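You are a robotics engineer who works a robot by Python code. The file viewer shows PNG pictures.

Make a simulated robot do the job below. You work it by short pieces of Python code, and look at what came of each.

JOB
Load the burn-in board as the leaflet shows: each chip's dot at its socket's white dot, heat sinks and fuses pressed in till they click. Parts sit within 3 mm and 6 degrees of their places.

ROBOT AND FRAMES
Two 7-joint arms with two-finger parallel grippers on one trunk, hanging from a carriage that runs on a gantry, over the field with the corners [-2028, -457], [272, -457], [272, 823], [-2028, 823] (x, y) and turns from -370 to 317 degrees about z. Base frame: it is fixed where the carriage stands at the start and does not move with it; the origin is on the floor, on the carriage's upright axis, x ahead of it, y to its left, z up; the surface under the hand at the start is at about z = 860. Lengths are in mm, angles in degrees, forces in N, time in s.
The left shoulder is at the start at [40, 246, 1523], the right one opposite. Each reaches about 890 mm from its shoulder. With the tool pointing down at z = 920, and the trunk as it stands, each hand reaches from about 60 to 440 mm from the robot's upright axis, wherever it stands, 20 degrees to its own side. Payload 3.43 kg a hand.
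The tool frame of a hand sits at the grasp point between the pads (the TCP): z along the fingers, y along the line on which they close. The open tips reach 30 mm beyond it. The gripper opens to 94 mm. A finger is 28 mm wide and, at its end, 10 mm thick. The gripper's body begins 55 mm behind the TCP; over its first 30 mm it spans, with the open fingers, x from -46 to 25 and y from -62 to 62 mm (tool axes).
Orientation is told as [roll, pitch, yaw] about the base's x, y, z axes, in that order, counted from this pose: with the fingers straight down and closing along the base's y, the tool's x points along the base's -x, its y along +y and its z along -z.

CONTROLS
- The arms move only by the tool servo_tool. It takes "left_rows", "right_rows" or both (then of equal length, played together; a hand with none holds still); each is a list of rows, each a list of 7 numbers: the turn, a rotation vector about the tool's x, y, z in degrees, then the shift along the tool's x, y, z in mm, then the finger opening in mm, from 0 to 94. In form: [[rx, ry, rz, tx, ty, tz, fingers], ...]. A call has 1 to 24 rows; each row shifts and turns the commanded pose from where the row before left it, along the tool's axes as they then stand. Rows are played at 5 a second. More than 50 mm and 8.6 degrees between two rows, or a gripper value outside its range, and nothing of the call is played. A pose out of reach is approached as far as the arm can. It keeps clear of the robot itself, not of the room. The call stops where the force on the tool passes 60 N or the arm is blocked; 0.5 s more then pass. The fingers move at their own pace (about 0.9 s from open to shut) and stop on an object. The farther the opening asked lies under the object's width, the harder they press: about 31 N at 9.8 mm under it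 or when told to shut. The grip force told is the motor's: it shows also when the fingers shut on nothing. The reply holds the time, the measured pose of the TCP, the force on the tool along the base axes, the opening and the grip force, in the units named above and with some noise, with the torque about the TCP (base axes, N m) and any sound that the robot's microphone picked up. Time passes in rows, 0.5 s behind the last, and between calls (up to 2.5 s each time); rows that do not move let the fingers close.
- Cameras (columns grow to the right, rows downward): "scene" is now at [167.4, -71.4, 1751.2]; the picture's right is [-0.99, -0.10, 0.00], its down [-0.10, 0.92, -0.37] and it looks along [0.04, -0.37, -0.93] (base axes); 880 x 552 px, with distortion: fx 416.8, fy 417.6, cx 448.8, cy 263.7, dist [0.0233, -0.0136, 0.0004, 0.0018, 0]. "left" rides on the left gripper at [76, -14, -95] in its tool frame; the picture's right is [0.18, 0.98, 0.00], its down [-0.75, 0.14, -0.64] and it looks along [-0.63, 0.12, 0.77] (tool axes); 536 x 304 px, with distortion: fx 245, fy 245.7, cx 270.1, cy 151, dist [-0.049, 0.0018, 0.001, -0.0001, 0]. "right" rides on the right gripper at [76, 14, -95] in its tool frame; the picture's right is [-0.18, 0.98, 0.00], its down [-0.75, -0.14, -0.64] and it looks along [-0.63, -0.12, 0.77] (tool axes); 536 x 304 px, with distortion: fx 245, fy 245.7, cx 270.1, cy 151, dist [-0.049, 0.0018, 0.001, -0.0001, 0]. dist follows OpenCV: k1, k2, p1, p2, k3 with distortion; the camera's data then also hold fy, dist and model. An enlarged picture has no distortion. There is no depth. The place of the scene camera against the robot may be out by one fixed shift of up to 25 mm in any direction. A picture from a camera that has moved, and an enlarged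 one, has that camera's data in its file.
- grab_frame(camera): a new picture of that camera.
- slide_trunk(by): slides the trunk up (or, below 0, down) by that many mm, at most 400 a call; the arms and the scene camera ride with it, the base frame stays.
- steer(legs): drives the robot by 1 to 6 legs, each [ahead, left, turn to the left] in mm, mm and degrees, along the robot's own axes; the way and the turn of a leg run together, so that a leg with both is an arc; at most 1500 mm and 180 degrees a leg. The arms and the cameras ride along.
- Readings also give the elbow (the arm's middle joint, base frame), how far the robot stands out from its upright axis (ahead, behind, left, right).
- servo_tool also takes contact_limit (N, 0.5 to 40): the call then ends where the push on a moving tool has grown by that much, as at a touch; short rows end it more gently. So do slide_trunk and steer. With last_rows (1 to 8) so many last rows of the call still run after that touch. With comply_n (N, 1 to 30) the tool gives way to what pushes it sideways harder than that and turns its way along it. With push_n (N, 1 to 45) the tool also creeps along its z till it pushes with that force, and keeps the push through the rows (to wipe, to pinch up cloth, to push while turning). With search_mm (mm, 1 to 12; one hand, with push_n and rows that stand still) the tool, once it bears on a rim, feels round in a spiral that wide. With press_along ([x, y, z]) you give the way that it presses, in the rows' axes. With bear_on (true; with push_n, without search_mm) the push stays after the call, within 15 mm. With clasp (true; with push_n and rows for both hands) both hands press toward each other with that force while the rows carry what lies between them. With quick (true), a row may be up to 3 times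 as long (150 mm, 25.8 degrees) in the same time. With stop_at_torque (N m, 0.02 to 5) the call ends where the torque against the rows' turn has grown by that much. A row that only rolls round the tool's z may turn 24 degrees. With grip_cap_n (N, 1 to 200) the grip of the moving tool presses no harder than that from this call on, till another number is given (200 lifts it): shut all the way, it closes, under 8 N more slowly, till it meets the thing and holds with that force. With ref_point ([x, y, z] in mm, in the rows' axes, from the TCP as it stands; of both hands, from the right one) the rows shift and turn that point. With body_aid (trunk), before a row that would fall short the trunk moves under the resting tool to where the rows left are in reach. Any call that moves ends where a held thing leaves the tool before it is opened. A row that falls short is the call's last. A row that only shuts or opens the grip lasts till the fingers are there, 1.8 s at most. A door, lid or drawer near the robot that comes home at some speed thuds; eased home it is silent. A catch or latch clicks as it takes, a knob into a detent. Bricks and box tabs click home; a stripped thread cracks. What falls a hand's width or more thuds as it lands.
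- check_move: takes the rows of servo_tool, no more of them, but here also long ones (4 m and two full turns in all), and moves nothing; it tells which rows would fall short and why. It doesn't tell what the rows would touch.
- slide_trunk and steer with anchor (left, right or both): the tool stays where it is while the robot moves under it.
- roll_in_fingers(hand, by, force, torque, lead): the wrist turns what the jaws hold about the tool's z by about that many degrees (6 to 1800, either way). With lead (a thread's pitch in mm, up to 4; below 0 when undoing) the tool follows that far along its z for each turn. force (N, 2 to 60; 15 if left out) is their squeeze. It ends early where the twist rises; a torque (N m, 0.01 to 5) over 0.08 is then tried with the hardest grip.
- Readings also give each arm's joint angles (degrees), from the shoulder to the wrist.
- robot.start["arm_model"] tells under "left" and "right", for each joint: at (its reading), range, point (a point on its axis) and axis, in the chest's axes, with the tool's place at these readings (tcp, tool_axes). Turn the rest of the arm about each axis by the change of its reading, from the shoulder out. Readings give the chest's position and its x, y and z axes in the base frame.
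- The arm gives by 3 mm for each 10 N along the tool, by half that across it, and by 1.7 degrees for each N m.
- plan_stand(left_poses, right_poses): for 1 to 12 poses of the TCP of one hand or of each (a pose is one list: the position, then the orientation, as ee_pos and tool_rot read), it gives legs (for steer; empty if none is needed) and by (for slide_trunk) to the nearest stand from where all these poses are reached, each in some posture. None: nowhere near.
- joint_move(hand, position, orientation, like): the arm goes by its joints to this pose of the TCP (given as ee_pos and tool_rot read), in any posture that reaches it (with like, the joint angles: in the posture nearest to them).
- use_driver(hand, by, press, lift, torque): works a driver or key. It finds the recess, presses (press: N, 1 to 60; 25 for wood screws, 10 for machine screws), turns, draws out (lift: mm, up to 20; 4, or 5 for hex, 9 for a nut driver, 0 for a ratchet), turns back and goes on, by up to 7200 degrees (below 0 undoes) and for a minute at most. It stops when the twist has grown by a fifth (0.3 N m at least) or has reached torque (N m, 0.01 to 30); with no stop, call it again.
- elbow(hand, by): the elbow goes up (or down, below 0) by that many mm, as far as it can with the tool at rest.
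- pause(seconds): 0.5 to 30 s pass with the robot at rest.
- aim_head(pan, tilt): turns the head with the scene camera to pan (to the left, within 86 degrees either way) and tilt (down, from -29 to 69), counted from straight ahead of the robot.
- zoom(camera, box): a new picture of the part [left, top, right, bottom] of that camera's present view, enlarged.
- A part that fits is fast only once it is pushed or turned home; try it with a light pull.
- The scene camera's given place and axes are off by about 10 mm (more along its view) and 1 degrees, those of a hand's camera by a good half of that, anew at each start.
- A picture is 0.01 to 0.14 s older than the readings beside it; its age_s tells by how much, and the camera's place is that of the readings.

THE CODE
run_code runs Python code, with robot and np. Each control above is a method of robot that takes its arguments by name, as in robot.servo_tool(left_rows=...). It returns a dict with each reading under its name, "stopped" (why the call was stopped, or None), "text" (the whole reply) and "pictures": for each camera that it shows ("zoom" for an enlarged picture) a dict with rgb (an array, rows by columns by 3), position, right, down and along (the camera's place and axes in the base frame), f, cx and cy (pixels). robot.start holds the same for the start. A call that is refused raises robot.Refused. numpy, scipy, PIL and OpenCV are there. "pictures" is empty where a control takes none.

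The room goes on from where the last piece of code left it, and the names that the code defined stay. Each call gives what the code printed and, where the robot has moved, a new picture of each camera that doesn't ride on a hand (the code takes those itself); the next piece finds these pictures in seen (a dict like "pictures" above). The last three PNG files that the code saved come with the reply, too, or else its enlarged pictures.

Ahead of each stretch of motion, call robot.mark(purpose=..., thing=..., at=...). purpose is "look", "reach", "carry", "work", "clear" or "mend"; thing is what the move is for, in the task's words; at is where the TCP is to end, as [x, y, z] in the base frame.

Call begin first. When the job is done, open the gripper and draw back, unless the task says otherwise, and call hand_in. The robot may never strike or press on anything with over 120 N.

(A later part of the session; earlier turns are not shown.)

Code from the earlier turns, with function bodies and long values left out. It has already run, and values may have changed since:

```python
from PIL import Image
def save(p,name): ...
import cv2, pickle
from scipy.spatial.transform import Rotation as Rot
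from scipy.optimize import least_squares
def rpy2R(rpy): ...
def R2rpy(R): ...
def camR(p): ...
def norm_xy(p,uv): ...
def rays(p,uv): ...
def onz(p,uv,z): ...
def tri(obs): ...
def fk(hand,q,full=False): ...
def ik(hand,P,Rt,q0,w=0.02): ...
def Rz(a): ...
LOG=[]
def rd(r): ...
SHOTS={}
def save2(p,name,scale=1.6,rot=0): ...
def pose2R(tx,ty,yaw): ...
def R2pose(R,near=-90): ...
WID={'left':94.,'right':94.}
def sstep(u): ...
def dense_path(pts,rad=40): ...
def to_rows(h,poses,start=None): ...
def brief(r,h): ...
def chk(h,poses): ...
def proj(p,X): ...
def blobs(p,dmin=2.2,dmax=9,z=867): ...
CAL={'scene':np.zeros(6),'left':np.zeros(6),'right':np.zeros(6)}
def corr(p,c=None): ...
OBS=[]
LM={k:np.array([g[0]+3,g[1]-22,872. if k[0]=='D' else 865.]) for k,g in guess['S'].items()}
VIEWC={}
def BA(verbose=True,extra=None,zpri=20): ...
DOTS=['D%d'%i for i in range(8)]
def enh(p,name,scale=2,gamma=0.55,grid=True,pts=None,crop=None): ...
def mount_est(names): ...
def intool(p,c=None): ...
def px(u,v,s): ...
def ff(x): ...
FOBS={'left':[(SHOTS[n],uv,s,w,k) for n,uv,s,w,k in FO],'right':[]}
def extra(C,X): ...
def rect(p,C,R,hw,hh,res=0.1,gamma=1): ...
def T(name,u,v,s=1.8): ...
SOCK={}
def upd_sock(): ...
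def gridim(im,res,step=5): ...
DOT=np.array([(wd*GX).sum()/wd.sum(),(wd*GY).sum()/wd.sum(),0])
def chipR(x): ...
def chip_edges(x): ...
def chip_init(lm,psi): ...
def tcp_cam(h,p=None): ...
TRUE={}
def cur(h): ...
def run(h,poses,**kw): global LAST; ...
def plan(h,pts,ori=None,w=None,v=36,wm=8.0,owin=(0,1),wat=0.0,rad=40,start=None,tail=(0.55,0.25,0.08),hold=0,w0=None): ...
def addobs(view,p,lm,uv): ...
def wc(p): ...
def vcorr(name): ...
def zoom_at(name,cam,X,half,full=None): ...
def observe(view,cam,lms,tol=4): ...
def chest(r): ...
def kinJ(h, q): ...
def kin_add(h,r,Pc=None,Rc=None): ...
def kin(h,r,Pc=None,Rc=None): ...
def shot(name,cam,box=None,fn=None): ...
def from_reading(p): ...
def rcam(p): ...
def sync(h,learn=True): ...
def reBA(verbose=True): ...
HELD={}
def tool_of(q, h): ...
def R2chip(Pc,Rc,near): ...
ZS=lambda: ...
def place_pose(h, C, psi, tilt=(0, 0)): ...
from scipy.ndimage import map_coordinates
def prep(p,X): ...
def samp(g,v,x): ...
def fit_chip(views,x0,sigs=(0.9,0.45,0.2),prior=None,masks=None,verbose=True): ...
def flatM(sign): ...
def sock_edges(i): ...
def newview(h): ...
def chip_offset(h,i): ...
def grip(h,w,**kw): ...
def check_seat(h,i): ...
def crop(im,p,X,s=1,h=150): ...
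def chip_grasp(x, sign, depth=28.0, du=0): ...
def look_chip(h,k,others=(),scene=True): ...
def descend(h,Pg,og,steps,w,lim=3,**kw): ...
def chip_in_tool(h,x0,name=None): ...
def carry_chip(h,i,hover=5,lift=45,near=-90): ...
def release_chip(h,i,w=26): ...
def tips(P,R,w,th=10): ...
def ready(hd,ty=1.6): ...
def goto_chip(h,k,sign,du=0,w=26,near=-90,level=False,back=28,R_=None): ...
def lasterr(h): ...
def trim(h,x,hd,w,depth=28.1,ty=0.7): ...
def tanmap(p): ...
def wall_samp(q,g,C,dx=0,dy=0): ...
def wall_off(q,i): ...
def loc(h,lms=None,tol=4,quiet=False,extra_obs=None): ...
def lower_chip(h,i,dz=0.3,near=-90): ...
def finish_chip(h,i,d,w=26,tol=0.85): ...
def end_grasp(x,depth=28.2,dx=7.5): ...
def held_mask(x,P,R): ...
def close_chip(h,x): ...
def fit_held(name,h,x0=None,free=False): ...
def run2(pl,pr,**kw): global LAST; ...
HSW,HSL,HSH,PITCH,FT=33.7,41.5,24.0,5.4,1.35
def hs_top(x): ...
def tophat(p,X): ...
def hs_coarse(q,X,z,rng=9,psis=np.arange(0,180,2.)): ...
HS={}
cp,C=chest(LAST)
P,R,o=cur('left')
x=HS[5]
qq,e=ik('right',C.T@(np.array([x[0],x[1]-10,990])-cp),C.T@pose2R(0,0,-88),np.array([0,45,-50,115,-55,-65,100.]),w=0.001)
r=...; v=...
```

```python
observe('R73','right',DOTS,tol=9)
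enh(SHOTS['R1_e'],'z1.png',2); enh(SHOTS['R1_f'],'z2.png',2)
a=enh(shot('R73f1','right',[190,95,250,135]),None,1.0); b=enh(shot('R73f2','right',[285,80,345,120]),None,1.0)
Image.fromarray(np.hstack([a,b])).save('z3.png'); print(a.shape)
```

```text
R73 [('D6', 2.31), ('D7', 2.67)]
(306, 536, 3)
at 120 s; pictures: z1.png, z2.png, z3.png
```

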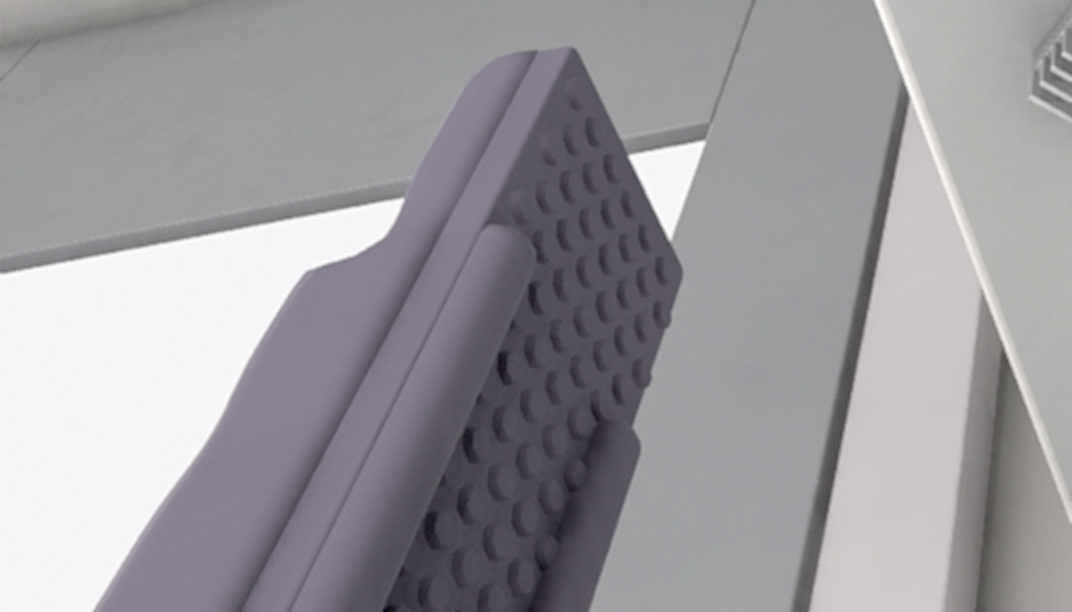

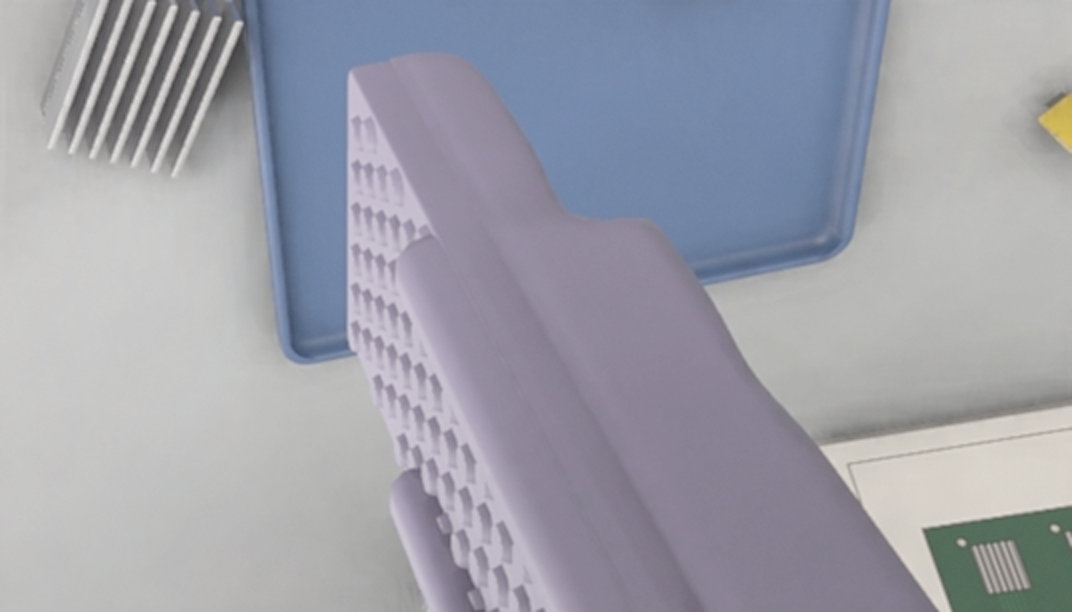

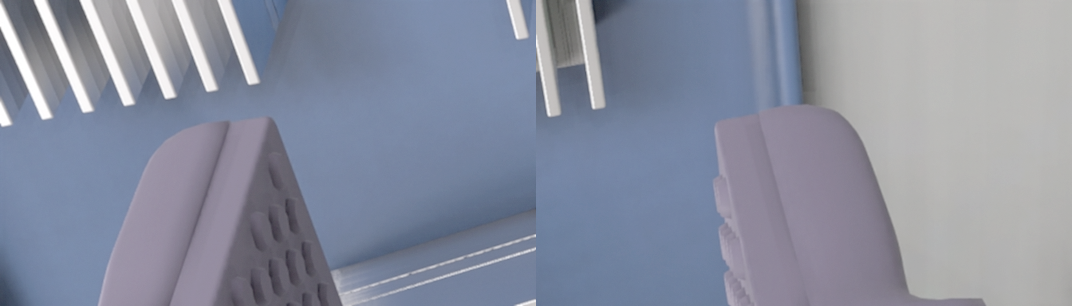

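```python
def ffL(x): return np.concatenate([proj(intool(p),[x[0],s*(w/2+x[2+k]),x[1]])[0]-uv for p,uv,s,w,k in FOBS['left']])
FG=least_squares(ffL,[14,29,4,.5]).x; print('finger geometry',FG)
FOBS['right']=[(SHOTS['R1_e'],px(539,51,2),-1,93.9,0),(SHOTS['R1_e'],px(574,46,2),-1,93.9,1),(SHOTS['R1_f'],px(391,60,2),1,93.9,0),(SHOTS['R1_f'],px(350,70,2),1,93.9,1),
 (SHOTS['R73f1'],[231,121],-1,48.3,0),(SHOTS['R73f1'],[272,117],-1,48.3,1),(SHOTS['R73f2'],[222,114],1,48.3,0),(SHOTS['R73f2'],[179,123],1,48.3,1)]
SF=wc(shot('S8','scene')); ims=[]
for i in range(8):
    p=zoom_at('S8s%d'%i,'scene',SOCK[i],40,SF); q=wc(p); lm='D%d'%i
    dd=min([b for b in blobs(q,z=LM[lm][2])],key=lambda b:np.linalg.norm(b[2]-LM[lm]))[2]-LM[lm]
    x0=np.array([SOCK[i][0],SOCK[i][1],884.4,0,0,90 if i>3 else -90]); x,e=fit_chip([q],x0,prior=(x0,np.array([9,9,.01,3,3,30])),verbose=False,sigs=(.5,.25))
    x[:2]-=dd[:2]; print(i,x-x0,'scene offset',dd[:2],np.round(e,2)); LM['K%d'%i]=np.r_[x[:2],884.5]+Rz(x[5]-90)@DOT
    ims.append(crop(enh(q,None,1,0.8),q,SOCK[i],1,130))
Image.fromarray(np.vstack([np.hstack(ims[:4]),np.hstack(ims[4:])])).save('z1.png')
observe('R73','right',['K7','K6','K3','K2'],tol=6)
def cal_right(verbose=True):
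    obs=[o for o in OBS if o[1]=='right']; views=sorted({o[0] for o in obs}); ps={v:from_reading(SHOTS[v]) for v in views}
    def f(x):
        c0=x[:6]; V=x[6:].reshape(-1,6); r=[c0/[.7,.7,.7,5,5,5],(V/[.06,.06,.06,.5,.5,.5]).ravel()]
        for k,v in enumerate(views):
            oo=[o for o in obs if o[0]==v]; c=c0+V[k]
            Y=Rot.from_rotvec(np.radians(c[:3])).inv().apply((np.array([LM[o[2]] for o in oo])-ps[v][0])@ps[v][1]-c[3:])
            r.append(((Y[:,:2]/Y[:,2:]-[o[3] for o in oo])/0.0007).ravel())
        for p,uv,s,w,k in FOBS['right']: r.append((proj(intool(p,c0),[FG[0],s*(w/2+FG[2+k]),FG[1]])[0]-uv)/p['f']/0.0012)
        return np.concatenate(r)
    s=least_squares(f,np.r_[CAL['right'],np.zeros(6*len(views))],loss='soft_l1',f_scale=2); CAL['right']=s.x[:6]
    for k,v in enumerate(views): VIEWC[v]=s.x[6+6*k:12+6*k]
    if verbose:
        print('right',CAL['right'],'+-',np.sqrt(np.diag(np.linalg.pinv(s.jac.T@s.jac)))[:6],'max res',np.abs(s.fun).max().round(1)); print({v:np.round(VIEWC[v],2).tolist() for v in views}); print(np.round(s.fun[-16:],1))
cal_right()
```

```text
finger geometry [14.42 29.38  3.9   0.52]
0 [-0.13  0.07  0.   -0.87 -0.5   0.11] scene offset [0.12 0.19] [0.17]
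1 [-0.11  0.16  0.   -0.78 -0.7   0.29] scene offset [0.04 0.12] [0.17]
2 [ 0.17  0.3   0.   -1.37 -0.07 -0.12] scene offset [0.09 0.14] [0.15]
3 [ 0.11 -0.11  0.   -1.64 -0.38  0.25] scene offset [0.14 0.09] [0.15]
4 [-0.07 -0.02  0.   -0.47 -0.8   0.5 ] scene offset [0.1  0.09] [0.16]
5 [-0.16  0.16  0.   -0.07 -0.48 -0.07] scene offset [-0.04  0.07] [0.15]
6 [ 0.23 -0.19  0.    0.66  0.37  0.16] scene offset [ 0.1 -0. ] [0.14]
7 [-0.04 -0.12  0.    1.23  0.93  0.01] scene offset [ 0.08 -0.03] [0.14]
R73 [('K7', 2.43), ('K6', 2.21), ('K3', 1.08), ('K2', 1.27)]
right [-0.01  0.    0.23  2.61 -3.45 -6.79] +- [0.1  0.07 0.06 0.22 0.27 0.22] max res 1.4
{'R1': [0.01, 0.01, -0.01, 0.04, -0.08, -0.09], 'R73': [0.0, -0.01, 0.01, -0.05, -0.25, -0.17]}
[-0.3  0.4 -0.2 -0.1  0.2  0.9  0.1 -0.6  0.5  0.7  0.6 -0.7 -0.1  0.2 -0.9 -0.4]
at 120 s; pictures: z1.png
```

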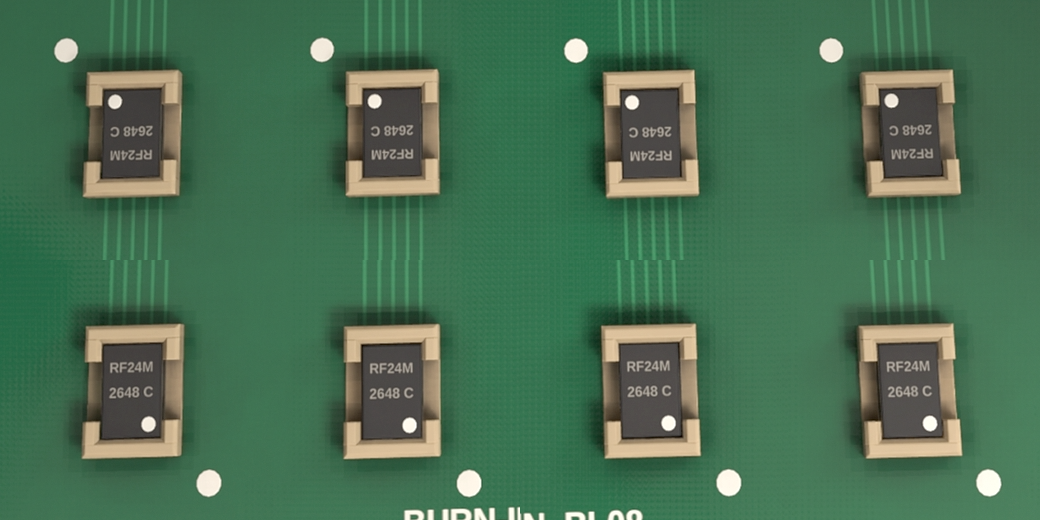

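```python
from scipy.ndimage import gaussian_filter1d
def peak(t,g):
    i=int(np.clip(np.argmax(g),1,len(g)-2)); d=g[i-1]-2*g[i]+g[i+1]
    return t[i]+(0.5*(g[i-1]-g[i+1])/d*(t[1]-t[0]) if d<0 else 0),g[i]
def hs_meas(q,x,fins,rng,dims):
    L,pt=dims; g=cv2.GaussianBlur(q['rgb'].astype(np.float32).mean(2),(0,0),0.6); R=chipR(x); H,W=g.shape; out=[]
    def S(a,b):
        a,b=np.broadcast_arrays(a,b); uv=proj(q,x[:3]+a.ravel()[:,None]*R[:,0]+b.ravel()[:,None]*R[:,1])
        if uv.min()<1 or uv[:,0].max()>W-2 or uv[:,1].max()>H-2: return None
        return map_coordinates(g,[uv[:,1],uv[:,0]],order=1).reshape(a.shape)
    ray=lambda a,b: (lambda d:d/np.linalg.norm(d))(x[:3]+a*R[:,0]+b*R[:,1]-q['position'])
    for k in fins:
        for b in np.linspace(-16,16,5):
            t=np.arange(-rng-1,rng+1.01,0.05); s=S(k*pt+t[None,:],b+np.linspace(-2.5,2.5,7)[:,None])
            if s is None: continue
            d=gaussian_filter1d(s.mean(0),2,order=1); n=int(FT/0.05); sc=np.minimum(d[:-n],-d[n:])+0.3*(d[:-n]-d[n:]); c,a=peak(t[:-n]+n*0.025,sc)
            if a>0.8: out.append((0,k,ray(k*pt+c,b)))
        for e in(-1,1):
            t=np.arange(-rng-0.5,rng+0.51,0.05); s=S(k*pt+np.linspace(-.3,.3,5)[:,None],e*(L/2+t[None,:]))
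            if s is None: continue
            c,a=peak(t,-gaussian_filter1d(s.mean(0),2,order=1))
            if a>0.8: out.append((1,e,ray(k*pt,e*(L/2+c))))
    return out
def fit_hs(views,x0,prior=None,fins=range(-3,4),free_dims=False,verbose=True):
    x=np.array(x0,float); dims=np.array([HSL,PITCH]); prior=prior or (x.copy(),np.array([9,9,5,3,3,30]))
    for rng in (1.9,1.0,0.6):
        ms=[hs_meas(q,x,fins,rng,dims) for q in views]
        def f(y,info=False):
            R=chipR(y); dm=y[6:] if free_dims else dims; r=[]
            for q,m in zip(views,ms):
                if not m: continue
                D=np.array([a[2] for a in m])@R; c=(q['position']-y[:3])@R; Pp=c+D*(-c[2]/D[:,2])[:,None]; ty=np.array([a[0] for a in m]); k=np.array([a[1] for a in m])
                r.append(np.where(ty==0,Pp[:,0]-k*dm[1],Pp[:,1]-k*dm[0]/2)/(0.08 if q['cam']!='scene' else 0.12))
            if info: return r
            return np.concatenate(r+[(y[:6]-prior[0])/prior[1]])
        s=least_squares(f,np.r_[x,dims] if free_dims else x,loss='cauchy',f_scale=2); x=s.x[:6]
        if free_dims: dims=s.x[6:]
    inl=[(int((np.abs(r)<2.5).sum()),len(r)) for r in f(s.x,True)]
    if verbose: print('hs',x,dims if free_dims else '',inl)
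    return x,inl
def hs_edges(x,H=None):
    R=chipR(x); cs=np.array([[-1,1],[1,1],[1,-1],[-1,-1],[-1,1]])*[HSW/2,HSL/2]; top=x[:3]+cs@R[:,:2].T
    return [top,top-(H or HSH)*R[:,2]]
def hs_refresh(q,x):
    xc,sc=hs_coarse(q,x[:3],x[2],rng=6,psis=x[5]+np.arange(-4,4.1,1)); return xc,sc
for i in (5,6,4,7):
    p=zoom_at('R73h%d'%i,'right',HS[i][:3],40); q=vcorr('R73h%d'%i); xc,sc=hs_refresh(q,HS[i]); print(i,xc,sc)
    xs,_=fit_hs([vcorr('S7h%d'%i)],HS[i],prior=(HS[i],np.array([9,9,.01,.1,.1,30])))
    xr,_=fit_hs([q],xc,prior=(xc,np.array([9,9,.01,.1,.1,30])))
    X,e=tri([(q,proj(q,xr[:3])[0]),(vcorr('S7h%d'%i),proj(vcorr('S7h%d'%i),xs[:3])[0])]); print('tri',X,e)
    x,_=fit_hs([q,vcorr('S7h%d'%i)],np.r_[X,0,0,xr[5]],free_dims=True); HS[i]=x
enh(vcorr('R73h5'),'z1.png',2,pts=hs_edges(HS[5])); enh(vcorr('R73h7'),'z2.png',2,pts=hs_edges(HS[7]))
```

```text
5 [-208.28 -209.72  887.2     0.      0.     92.  ] 0.9249369
hs [-207.66 -210.2   887.2     0.     -0.14   91.81]  [(49, 49)]
hs [-208.24 -209.87  887.2     0.04   -0.07   91.89]  [(46, 49)]
tri [-208.15 -210.25  886.06] [np.float64(0.1922313454529178), np.float64(0.19223134545294987)]
hs [-208.38 -210.66  884.93   -2.72   -1.09   92.24] [41.16  5.4 ] [(49, 49), (40, 49)]
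6 [-273.91 -211.74  887.2     0.      0.     92.  ] 0.89131397
hs [-273.31 -212.33  887.2     0.02   -1.37   91.8 ]  [(49, 49)]
hs [-273.8  -211.98  887.2     0.03   -1.28   92.  ]  [(48, 49)]
tri [-273.81 -212.27  886.49] [np.float64(0.24963766146871666), np.float64(0.2496376614688179)]
hs [-274.02 -212.3   886.49    0.28    0.38   91.75] [41.62  5.34] [(49, 49), (14, 49)]
4 [-239.55 -288.31  887.2     0.      0.     11.  ] 0.8588262
hs [-239.09 -288.9   887.2    -0.01    0.02   11.1 ]  [(49, 49)]
hs [-239.5  -288.41  887.2     0.85    0.36   10.98]  [(44, 46)]
tri [-239.5  -288.96  886.44] [np.float64(0.16856357582467363), np.float64(0.16856357582475975)]
hs [-239.47 -288.97  886.44   -0.1     0.2    11.06] [41.38  5.35] [(41, 47), (49, 49)]
7 [-392.44 -221.33  884.      0.      0.    111.  ] 0.86865157
hs [-392.69 -222.06  884.      0.04   -1.16  110.66]  [(49, 49)]
hs [-392.48 -221.26  884.      0.09   -1.01  110.92]  [(42, 49)]
tri [-393.41 -221.9   882.85] [np.float64(0.20509732093190522), np.float64(0.20509732093178237)]
hs [-393.19 -221.82  883.19    0.13   -0.33  110.64] [41.24  5.36] [(49, 49), (43, 49)]
at 120 s; pictures: z1.png, z2.png
```

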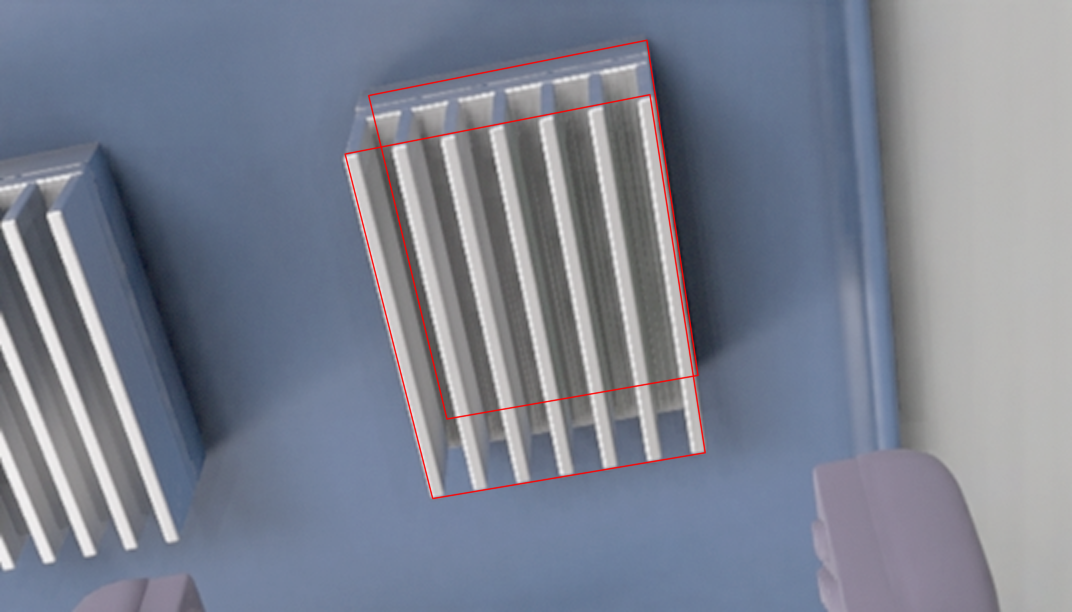

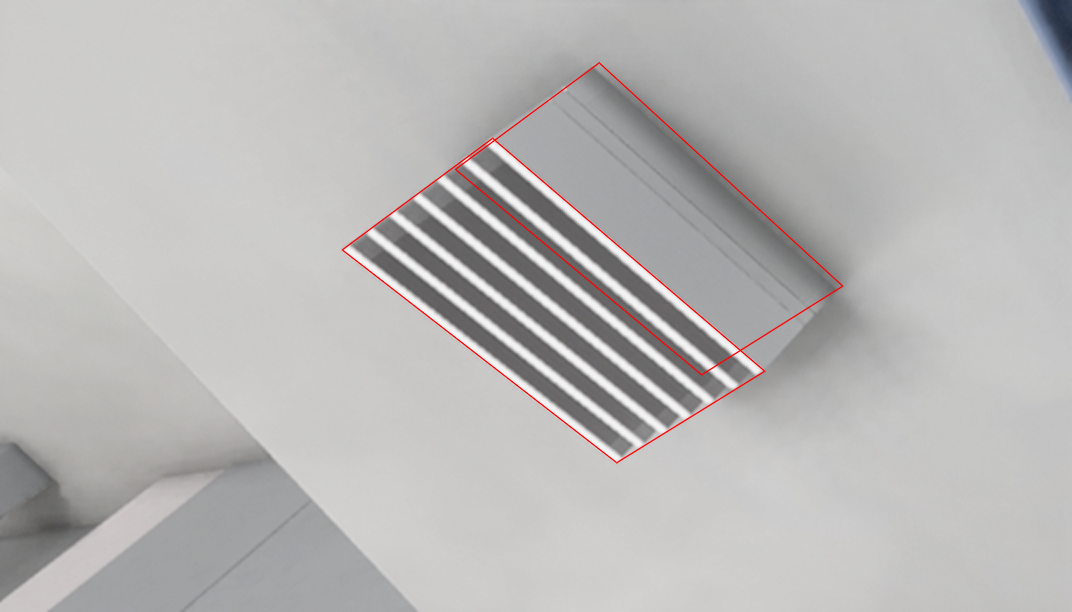

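```python
HSW,HSL,HSH,PITCH=33.5,41.35,23.1,5.36
for i in range(8):
    z=883.0+(3.4 if i in(3,4,5,6) else 0); q=vcorr('S7h%d'%i); x0=HS[i].copy(); x0[:3]=onz(q,proj(q,x0[:3]),z)[0]; x0[3:5]=0
    HS[i],_=fit_hs([q],x0,prior=(x0,np.array([9,9,.01,.01,.01,30])))
def hs_grasp(x,near=-90,depth=16.5):
    yaw=x[5]-180; yaw=near+((yaw-near+90)%180-90); return np.r_[x[:2],x[2]+depth],np.array([0,0,yaw])
def look_hs(h,x,name='z2.png',tight=True,fins=range(-3,4)):
    v=newview(h); shot(v,h); zoom_at(v+'h',h,x[:3],62); q=wc(SHOTS[v+'h']); xc,sc=hs_refresh(q,x)
    x1,inl=fit_hs([q],xc,prior=(xc,np.array([9,9,.7,.3,.3,30])),fins=fins); print('score %.2f moved by'%sc,x1-x)
    enh(q,name,2,pts=hs_edges(x1)); return v,x1,(sc>0.6 and inl[0][0]>0.5*inl[0][1])
x=HS[5]; Pg,og=hs_grasp(x); WID['right']=48.
r=run('right',plan('right',[Pg+[0,0,24]],ori=og,v=26))
v,x,ok=look_hs('right',x)
if ok:
    Pg,og=hs_grasp(x)
    r=descend('right',Pg+0.4*lasterr('right'),og,(19,14,9,5,2,0.5,0),48)
    v,x,ok=look_hs('right',x,'z1.png'); P,R,o=cur('right'); print('in tool',R.T@(x[:3]-P))
```

```text
hs [-245.89 -565.49  883.     -0.      0.     70.5 ]  [(49, 49)]
hs [-421.26 -412.99  883.      0.      0.    132.71]  [(49, 49)]
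hs [-337.57 -370.67  883.     -0.      0.     63.54]  [(49, 49)]
hs [-203.52 -349.92  886.4    -0.     -0.     91.81]  [(49, 49)]
hs [-239.33 -288.95  886.4    -0.      0.     11.14]  [(49, 49)]
hs [-207.87 -210.18  886.4     0.     -0.     91.81]  [(49, 49)]
hs [-273.58 -212.3   886.4     0.     -0.     91.81]  [(48, 49)]
hs [-393.17 -222.05  883.      0.     -0.    110.58]  [(49, 49)]
t=121.1 right pos=[-206.5, -209.5, 926.2] rot=[0.0, 0.2, -88.4] F=[-0.5, -0.6, 1.3] M=[-0.03, 0.01, 0.0] w=48.3 g=0.1 q=[8, 51, -59, 108, -55, -50, 112] stop=None {"right joints allow a turn about the tool's z of": [210.0, -320.0], 'stops so far': 1}
   true [-207.31 -209.51  926.4 ] [  0.19   0.02 -88.52] err [ 0.57  0.67 -0.51] [ 0.19  0.02 -0.33]
hs [-208.32 -209.88  886.17   -0.62   -0.33   91.95]  [(49, 49)]
score 0.94 moved by [-0.45  0.31 -0.23 -0.62 -0.33  0.14]
t=122.8 right pos=[-209.2, -209.7, 900.9] rot=[-0.1, -0.3, -87.9] F=[0.2, 0.3, -0.3] M=[0.0, 0.03, 0.0] w=48.3 g=0.0 q=[7, 50, -61, 103, -48, -50, 105] stop=None {"right joints allow a turn about the tool's z of": [200.0, -320.0], 'stops so far': 1}
   true [-209.22 -209.71  901.59] [ -0.32   0.12 -87.92] err [-1.13 -0.1  -0.88] [-0.32  0.12  0.13]
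hs [-208.56 -210.11  886.     -0.53   -0.23   92.01]  [(49, 49)]
score 0.90 moved by [-0.23 -0.24 -0.17  0.09  0.11  0.06]
in tool [-0.34  0.69 15.59]
at 123 s; pictures: scene, z2.png, z1.png
```

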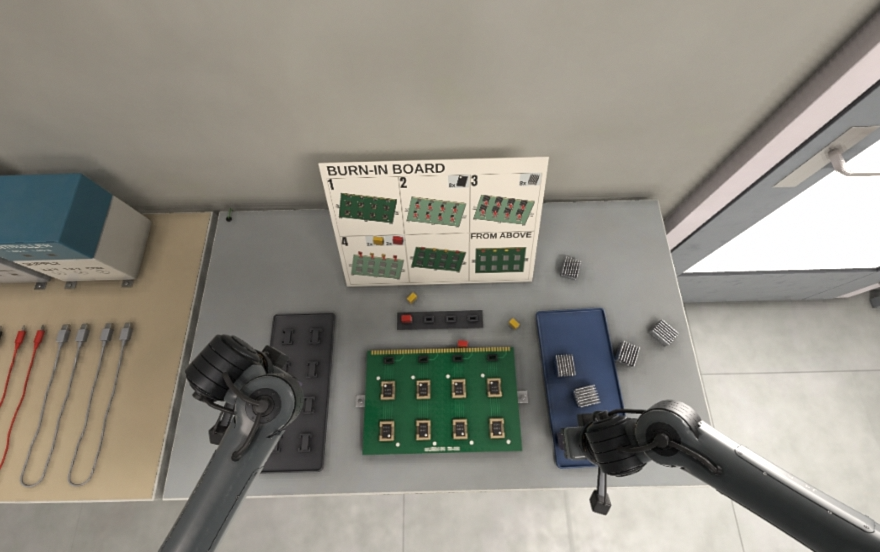

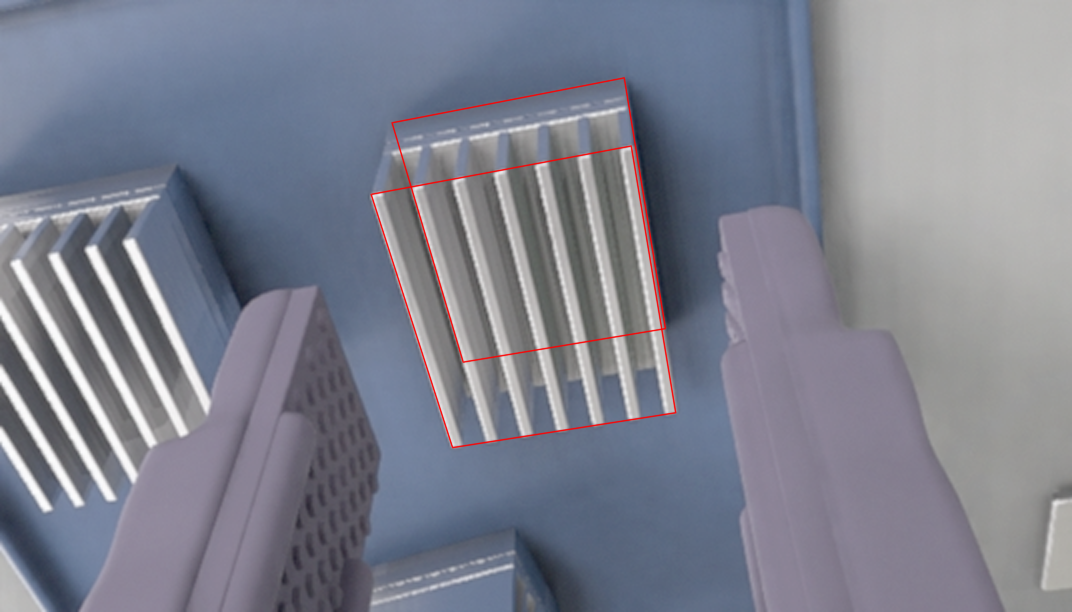

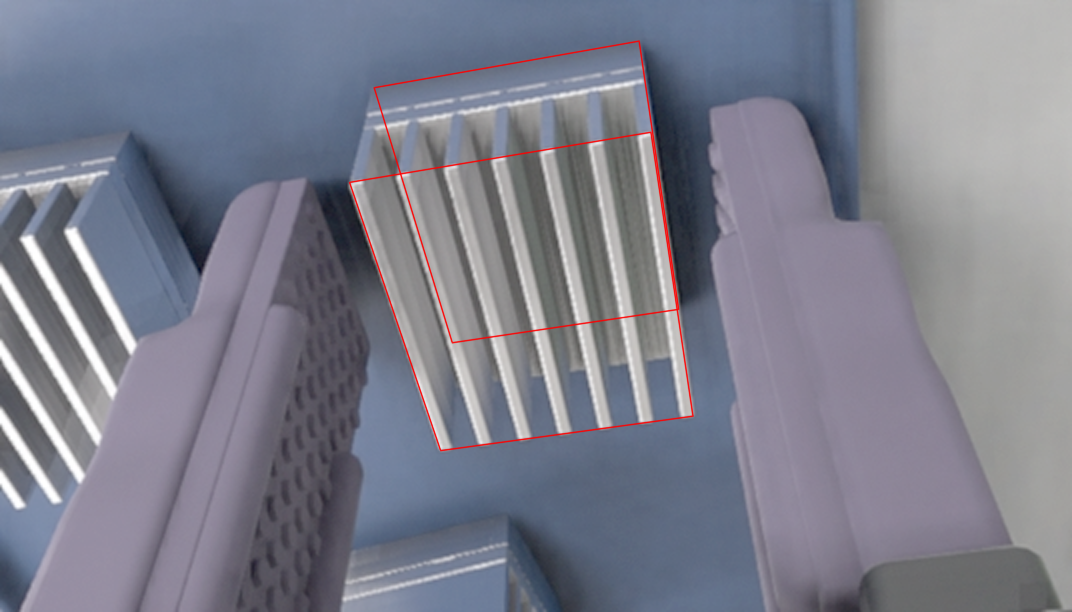

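```python
def hs_in_tool(h,x0=None,name='z1.png',v=None):
    if v is None: v=newview(h); shot(v,h)
    P,R=TRUE[h]
    if x0 is None: t,M=HELD[h]; x0=R2chip(P+R@t,R@M,90)
    zoom_at(v+'h',h,x0[:3],62); q=vcorr(v+'h'); P2,R2=tool_of(q,h)
    x0=R2chip(P2+R2@(R.T@(x0[:3]-P)),R2@R.T@chipR(x0),x0[5])
    x,inl=fit_hs([q],x0,prior=(x0,np.array([9,9,.5,.5,.5,30])),fins=range(-2,3))
    t,M=R2.T@(x[:3]-P2),R2.T@chipR(x); print('in tool',t,'normal',M[:,2]*57.3,'u',M[:,1]*57.3)
    if name: enh(q,name,2,pts=hs_edges(x))
    return x,(t,M)
def close_hs(h,x):
    r=grip(h,0,grip_cap_n=200); P,R=TRUE[h]; t=R.T@(x[:3]-P); t[1]=0; x0=x.copy(); x0[:3]=P+R@t
    x,hd=hs_in_tool(h,x0); M=hd[1]
    if M[0,1]<0: M=M@np.diag([-1,-1,1])
    HELD[h]=(hd[0],M); ok=30<r[h+'_width']<34.5; print('held' if ok else 'NOT HELD'); return ok
ALLM=DOTS+['K%d'%i for i in range(8)]; DONE=[]
def loc(h,lms=None,tol=3,quiet=False):
    v=newview(h); full=wc(shot(v,h)); ob=[]
    for lm in (lms or [l for l in ALLM if not(l[0]=='K' and int(l[1]) in DONE)]):
        uv=proj(full,LM[lm])[0]
        if uv[1]>196+((uv[0]-90)*0.11 if h=='left' else (446-uv[0])*0.11): continue
        p=zoom_at(v+'_'+lm,h,LM[lm],28,full)
        if p is None: continue
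        q=wc(p); d0=7.2 if lm[0]=='D' else 4.15; D=LM[lm]-q['position']; n=np.linalg.norm(D); dex=d0*np.sqrt(abs(D[2])/n*n/(D@q['along']))
        bs=[(np.linalg.norm(X-LM[lm]),c,d) for c,d,X in blobs(q,z=LM[lm][2],dmax=10) if 0.93<d/dex<1.1]
        if bs and min(b[0] for b in bs)<tol:
            c=min(bs,key=lambda b:b[0])[1]; addobs(v,p,lm,c); ob.append((lm,LM[lm],OBS[-1][3],0.0007))
    if ob:
        g=rcam(SHOTS[v]); Pg,Rg=g['position'],camR(g); X=np.array([o[1] for o in ob]); N=np.array([o[2] for o in ob]); sg=np.array([o[3] for o in ob])[:,None]
        def f(x):
            c=CAL[h]+x; Y=Rot.from_rotvec(np.radians(c[:3])).inv().apply((X-Pg)@Rg-c[3:])
            return np.r_[((Y[:,:2]/Y[:,2:]-N)/sg).ravel(),x/[.07,.07,.07,.5,.5,.5]]
        s=least_squares(f,np.zeros(6),loss='soft_l1',f_scale=2); VIEWC[v]=s.x
        P,R=tool_of(vcorr(v),h)
        if not quiet: print(v,[o[0] for o in ob],'res',np.abs(s.fun[:-6]).max().round(1),'shift',P-TRUE[h][0],'->',P)
        TRUE[h]=(P,R)
    else: print(v,'no dots')
    return v
def hs_offset(h,i):
    P,R=TRUE[h]; t,M=HELD[h]; x=R2chip(P+R@t,R@M,90); B=x[:3]-HSH*chipR(x)[:,2]
    d=np.r_[B[:2]-SOCK[i][:2],B[2]-ZS(),x[3:5],x[5]-90]; print('bottom offset to socket',i,d,'top z %.2f'%x[2]); return d
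def carry_hs(h,i,hover=4):
    S=SOCK[i]; Pt,Rt=place_pose(h,[S[0],S[1],ZS()+HSH+hover],90); ot=R2pose(Rt,-90); P,R,o=cur(h)
    robot.mark(purpose='carry',thing='heat sink',at=[float(S[0]),float(S[1]),917.])
    ps=plan(h,[np.r_[P[:2],962],np.r_[Pt[:2],962],Pt],ori=ot,v=40,owin=(.15,.88),rad=24); c=chk(h,ps)
    if 'every row is in reach' not in c['text']: return None
    r=run(h,ps); v=loc(h); old=HELD[h]; x,hd=hs_in_tool(h,None,None,v)
    if np.linalg.norm(hd[0]-old[0])>1: print('SHIFTED IN HAND')
    HELD[h]=hd; d=hs_offset(h,i); enh(vcorr(v+'h'),'z2.png',2,pts=sock_edges(i)[1:2]+hs_edges(x)); save(SHOTS[v],'r.png'); return d
if close_hs('right',x):
    d=carry_hs('right',3)
```

```text
t=123.7 right pos=[-209.0, -209.8, 900.9] rot=[-0.1, -0.3, -87.9] F=[-0.3, -0.2, 1.0] M=[-0.03, -0.02, -0.02] w=32.8 g=31.6 q=[7, 50, -61, 103, -48, -50, 105] stop=None {'left_mean force': [-0.1, -0.15, 0.25], 'right_mean force': [0.09, -0.06, 0.01], "right joints allow a turn about the tool's z of": [200.0, -320.0], 'stops so far': 1}
   true [-209.78 -210.33  901.45] [ -0.33   0.14 -87.96] err [-0.56 -0.62 -0.14] [-0.01  0.02 -0.04]
hs [-210.04 -210.81  885.94   -0.66   -0.08   92.52]  [(35, 35)]
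in tool [-0.38 -0.24 15.51] normal [  0.34  -0.21 -57.3 ] u [57.3  -0.48  0.34]
held
every row is in reach
t=126.0 right pos=[-53.5, -310.4, 928.6] rot=[0.0, 0.4, -90.4] F=[0.6, -0.1, -0.4] M=[0.03, 0.01, -0.04] w=32.8 g=30.8 q=[33, 24, -75, 87, -70, -48, 135] stop=None {"right joints allow a turn about the tool's z of": [210.0, -350.0], 'stops so far': 1}
   true [ -53.6  -310.63  929.43] [  0.39  -0.   -90.44] err [ 1.67 -1.41  1.55] [ 0.05 -0.21  0.04]
R77 ['D2', 'K1', 'K2'] res 1.3 shift [0.04 0.98 0.05] -> [ -53.56 -309.65  929.48]
hs [ -53.79 -309.97  913.86   -0.09   -0.69   90.09]  [(35, 35)]
in tool [-0.44 -0.23 15.62] normal [  0.53  -0.68 -57.29] u [57.3  -0.51  0.53]
bottom offset to socket 3 [ 2.06 -0.5   5.5  -0.09 -0.69  0.09] top z 913.86
at 126 s; pictures: scene, z1.png, z2.png, r.png
```

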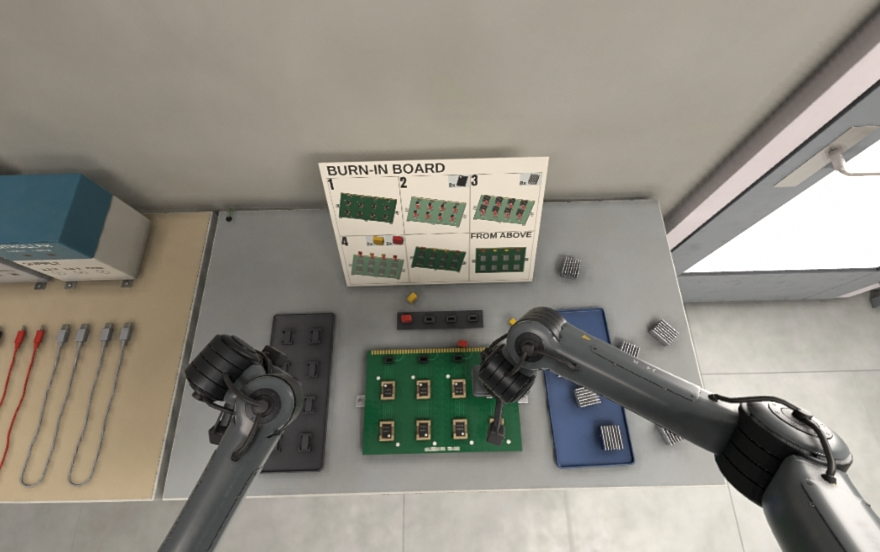

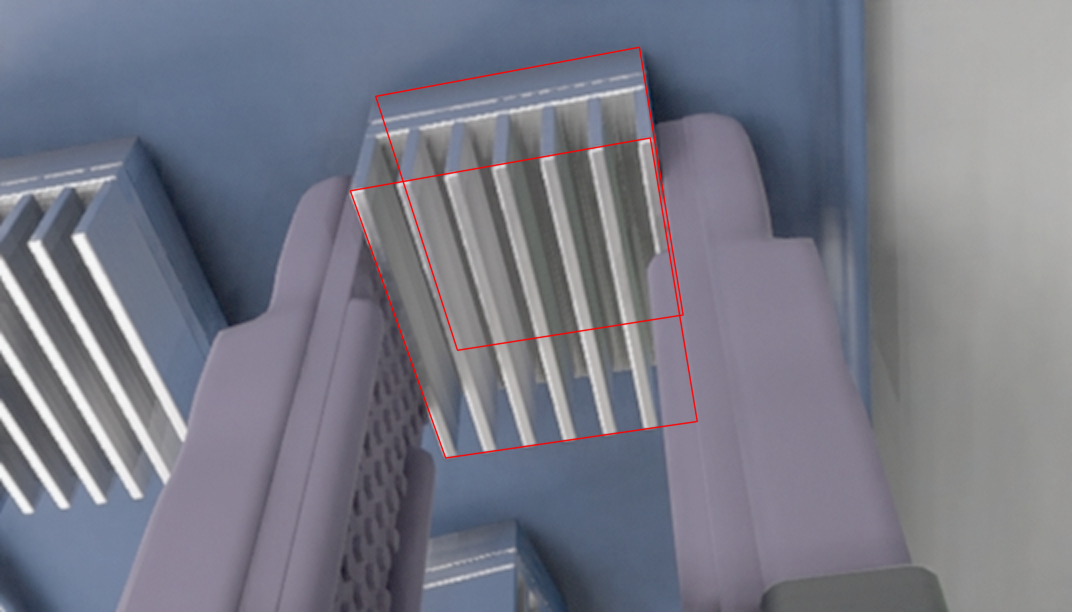

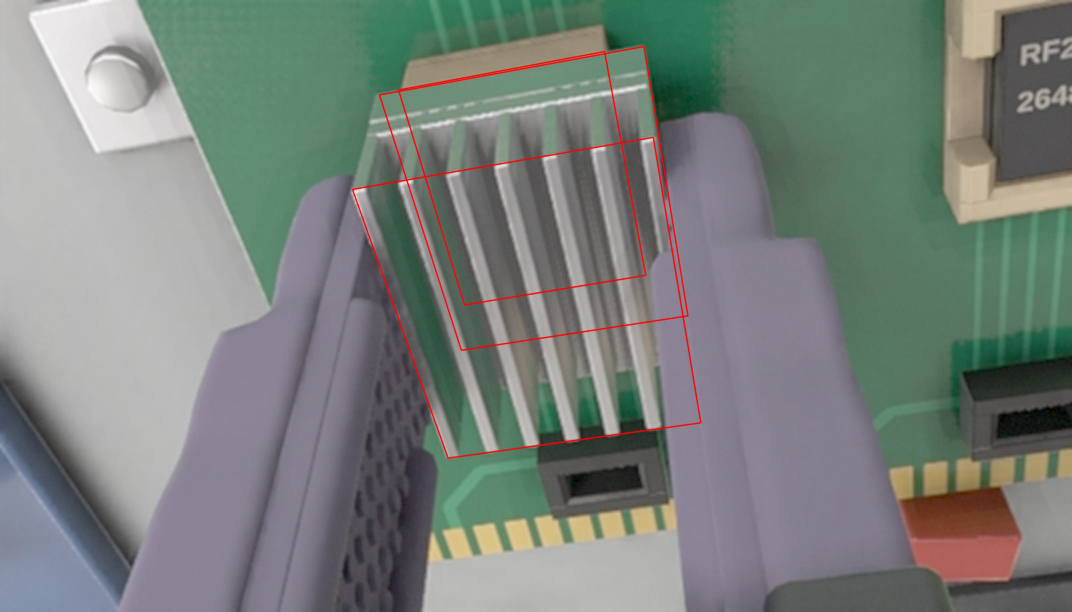

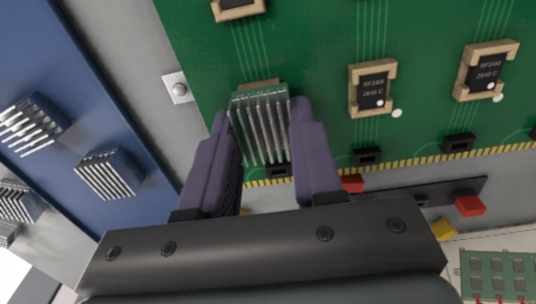

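```python
def hs_target(h,i,dz):
    S=SOCK[i]; t,M=HELD[h]; Pt,Rt=place_pose(h,[S[0],S[1],ZS()+HSH+dz],90); return Pt,R2pose(Rt,-90)
t,M=HELD['right']; HELD['right']=(t,Rot.from_matrix([M,flatM(1)]).mean().as_matrix())
Pt,ot=hs_target('right',3,0); Pt=Pt+0.25*lasterr('right')*[1,1,0]
ps=[(Pt+[0,0,dz],ot,0.) for dz in (3,1.2,-0.5,-2,-3.5,-5,-6.5,-8,-9.5)]
r=run('right',ps,contact_limit=7)
v=loc('right'); x,hd=hs_in_tool('right',None,'z2.png',v); HELD['right']=hd; d=hs_offset('right',3)
```

```text
t=128.5 right pos=[-55.6, -309.7, 917.2] rot=[-0.4, 0.0, -90.3] F=[-0.6, -1.7, -0.9] M=[-0.04, -0.02, 0.0] w=32.8 g=31.2 q=[33, 24, -76, 86, -66, -49, 132] stop=stopped in row 9 (right hand): the force on the tool changed by as much as was asked; the commanded pose now lies on the row's line, as far along as the tool got {"right joints allow a turn about the tool's z of": [210.0, -350.0], 'heard': 'snap', 'stops so far': 1, 'stopped in row 9 (right hand)': "the force on the tool changed by as much as was asked; the commanded pose now lies on the row's line, as far along as the tool got"}
   true [ -55.3  -309.93  917.01] [ -0.06   0.34 -90.35] err [-0.47 -0.44  2.53] [-0.32  0.   -0.09]
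R78 ['D2', 'K1', 'K2'] res 1.4 shift [ 0.16  0.92 -0.12] -> [ -55.15 -309.01  916.9 ]
hs [ -55.53 -309.48  901.17   -0.76   -0.14   90.11]  [(35, 35)]
in tool [-0.47 -0.3  15.73] normal [  0.75  -0.47 -57.29] u [57.29 -0.45  0.75]
bottom offset to socket 3 [ 0.09 -0.28 -7.19 -0.76 -0.14  0.11] top z 901.17
at 129 s; pictures: scene, z2.png
```

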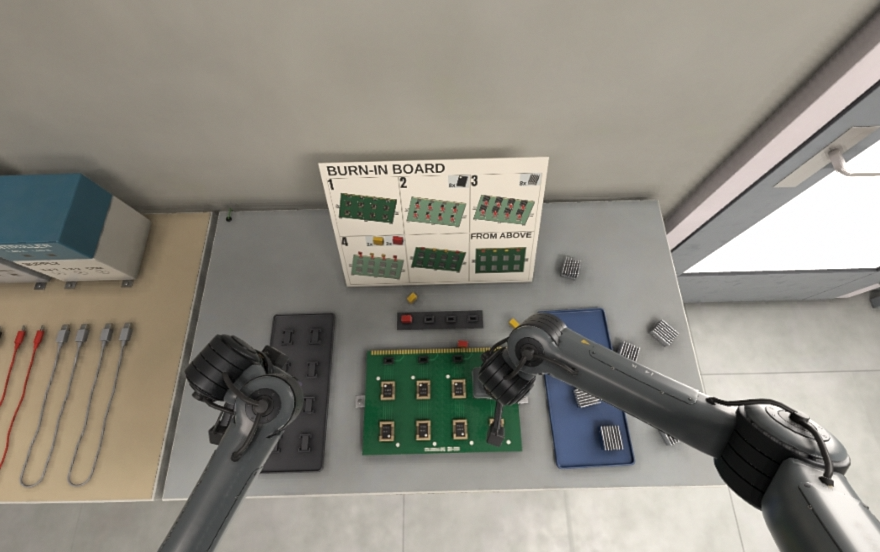

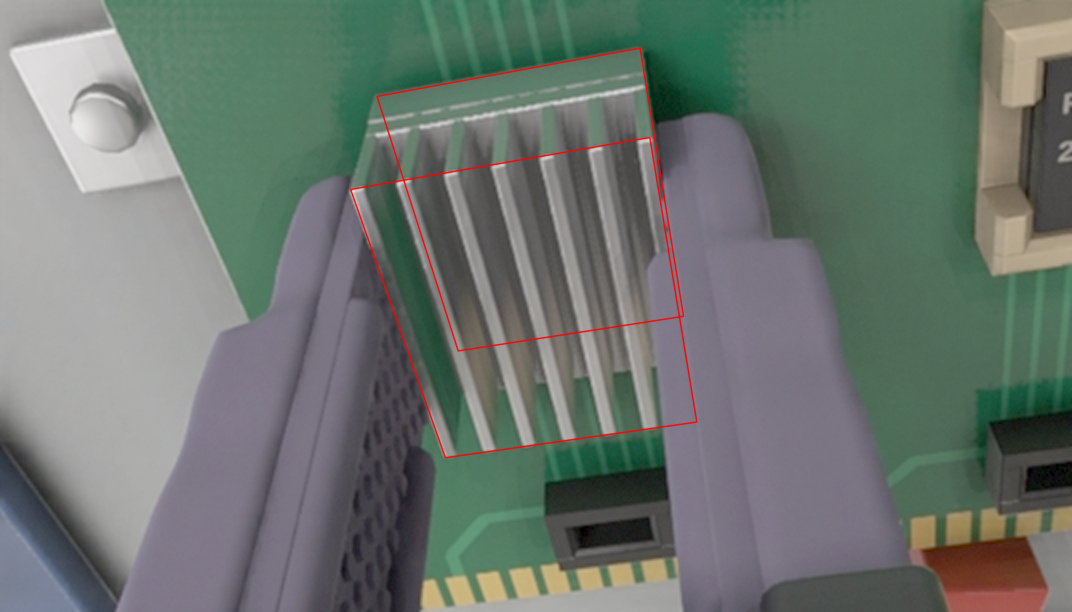

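```python
robot.mark(purpose='work',thing='heat sink',at=[float(a) for a in cur('right')[0]])
P,R,o=cur('right')
r=run('right',[(P+[0,0,-dz],o,0.) for dz in (1.5,3,4.5)],contact_limit=12)
v=loc('right'); x,hd=hs_in_tool('right',None,None,v); HELD['right']=hd; d=hs_offset('right',3)
P,R,o=cur('right')
r=run('right',[(P+[0,0,dz],o,0.) for dz in (0.8,1.6,2.4,3.2)],contact_limit=3)
v=loc('right'); x,hd=hs_in_tool('right',None,'z2.png',v); HELD['right']=hd; d=hs_offset('right',3)
```

```text
t=129.9 right pos=[-55.6, -309.8, 917.2] rot=[-0.4, 0.1, -90.3] F=[-2.6, -1.1, 0.5] M=[-0.36, -0.15, -0.01] w=32.8 g=30.9 q=[32, 24, -76, 85, -67, -49, 132] stop=stopped in row 3 (right hand): the force on the tool changed by as much as was asked; the commanded pose now lies on the row's line, as far along as the tool got {"right joints allow a turn about the tool's z of": [210.0, -350.0], 'stops so far': 1, 'stopped in row 3 (right hand)': "the force on the tool changed by as much as was asked; the commanded pose now lies on the row's line, as far along as the tool got"}
   true [ -55.68 -309.76  916.73] [  0.07   0.37 -90.34] err [-0.54 -0.75  4.33] [0.08 0.05 0.01]
R79 ['D2', 'K1', 'K2'] res 1.1 shift [0.52 0.67 0.18] -> [ -55.16 -309.09  916.91]
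hs [ -55.57 -309.54  901.15   -0.74   -0.41   90.12]  [(35, 35)]
in tool [-0.48 -0.31 15.76] normal [  0.84  -0.74 -57.29] u [57.29 -0.45  0.84]
bottom offset to socket 3 [ 0.17 -0.33 -7.21 -0.74 -0.41  0.12] top z 901.15
t=130.8 right pos=[-55.6, -309.7, 917.2] rot=[-0.4, 0.0, -90.3] F=[-1.4, -2.7, -0.9] M=[0.01, -0.04, 0.02] w=32.8 g=30.9 q=[32, 24, -76, 86, -66, -49, 132] stop=stopped in row 2 (right hand): the force on the tool changed by as much as was asked; the commanded pose now lies on the row's line, as far along as the tool got {"right joints allow a turn about the tool's z of": [210.0, -350.0], 'stops so far': 1, 'stopped in row 2 (right hand)': "the force on the tool changed by as much as was asked; the commanded pose now lies on the row's line, as far along as the tool got"}
   true [ -55.35 -309.83  916.99] [ -0.05   0.34 -90.31] err [-0.18 -0.73 -3.13] [-0.15  0.02  0.02]
R80 ['D2', 'K1', 'K2'] res 1.4 shift [ 0.19  0.76 -0.1 ] -> [ -55.16 -309.06  916.89]
hs [ -55.55 -309.55  901.12   -0.83   -0.27   90.14]  [(35, 35)]
in tool [-0.49 -0.3  15.77] normal [  0.82  -0.59 -57.29] u [57.29 -0.46  0.82]
bottom offset to socket 3 [ 0.13 -0.38 -7.25 -0.83 -0.27  0.14] top z 901.12
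at 131 s; pictures: scene, z2.png
```

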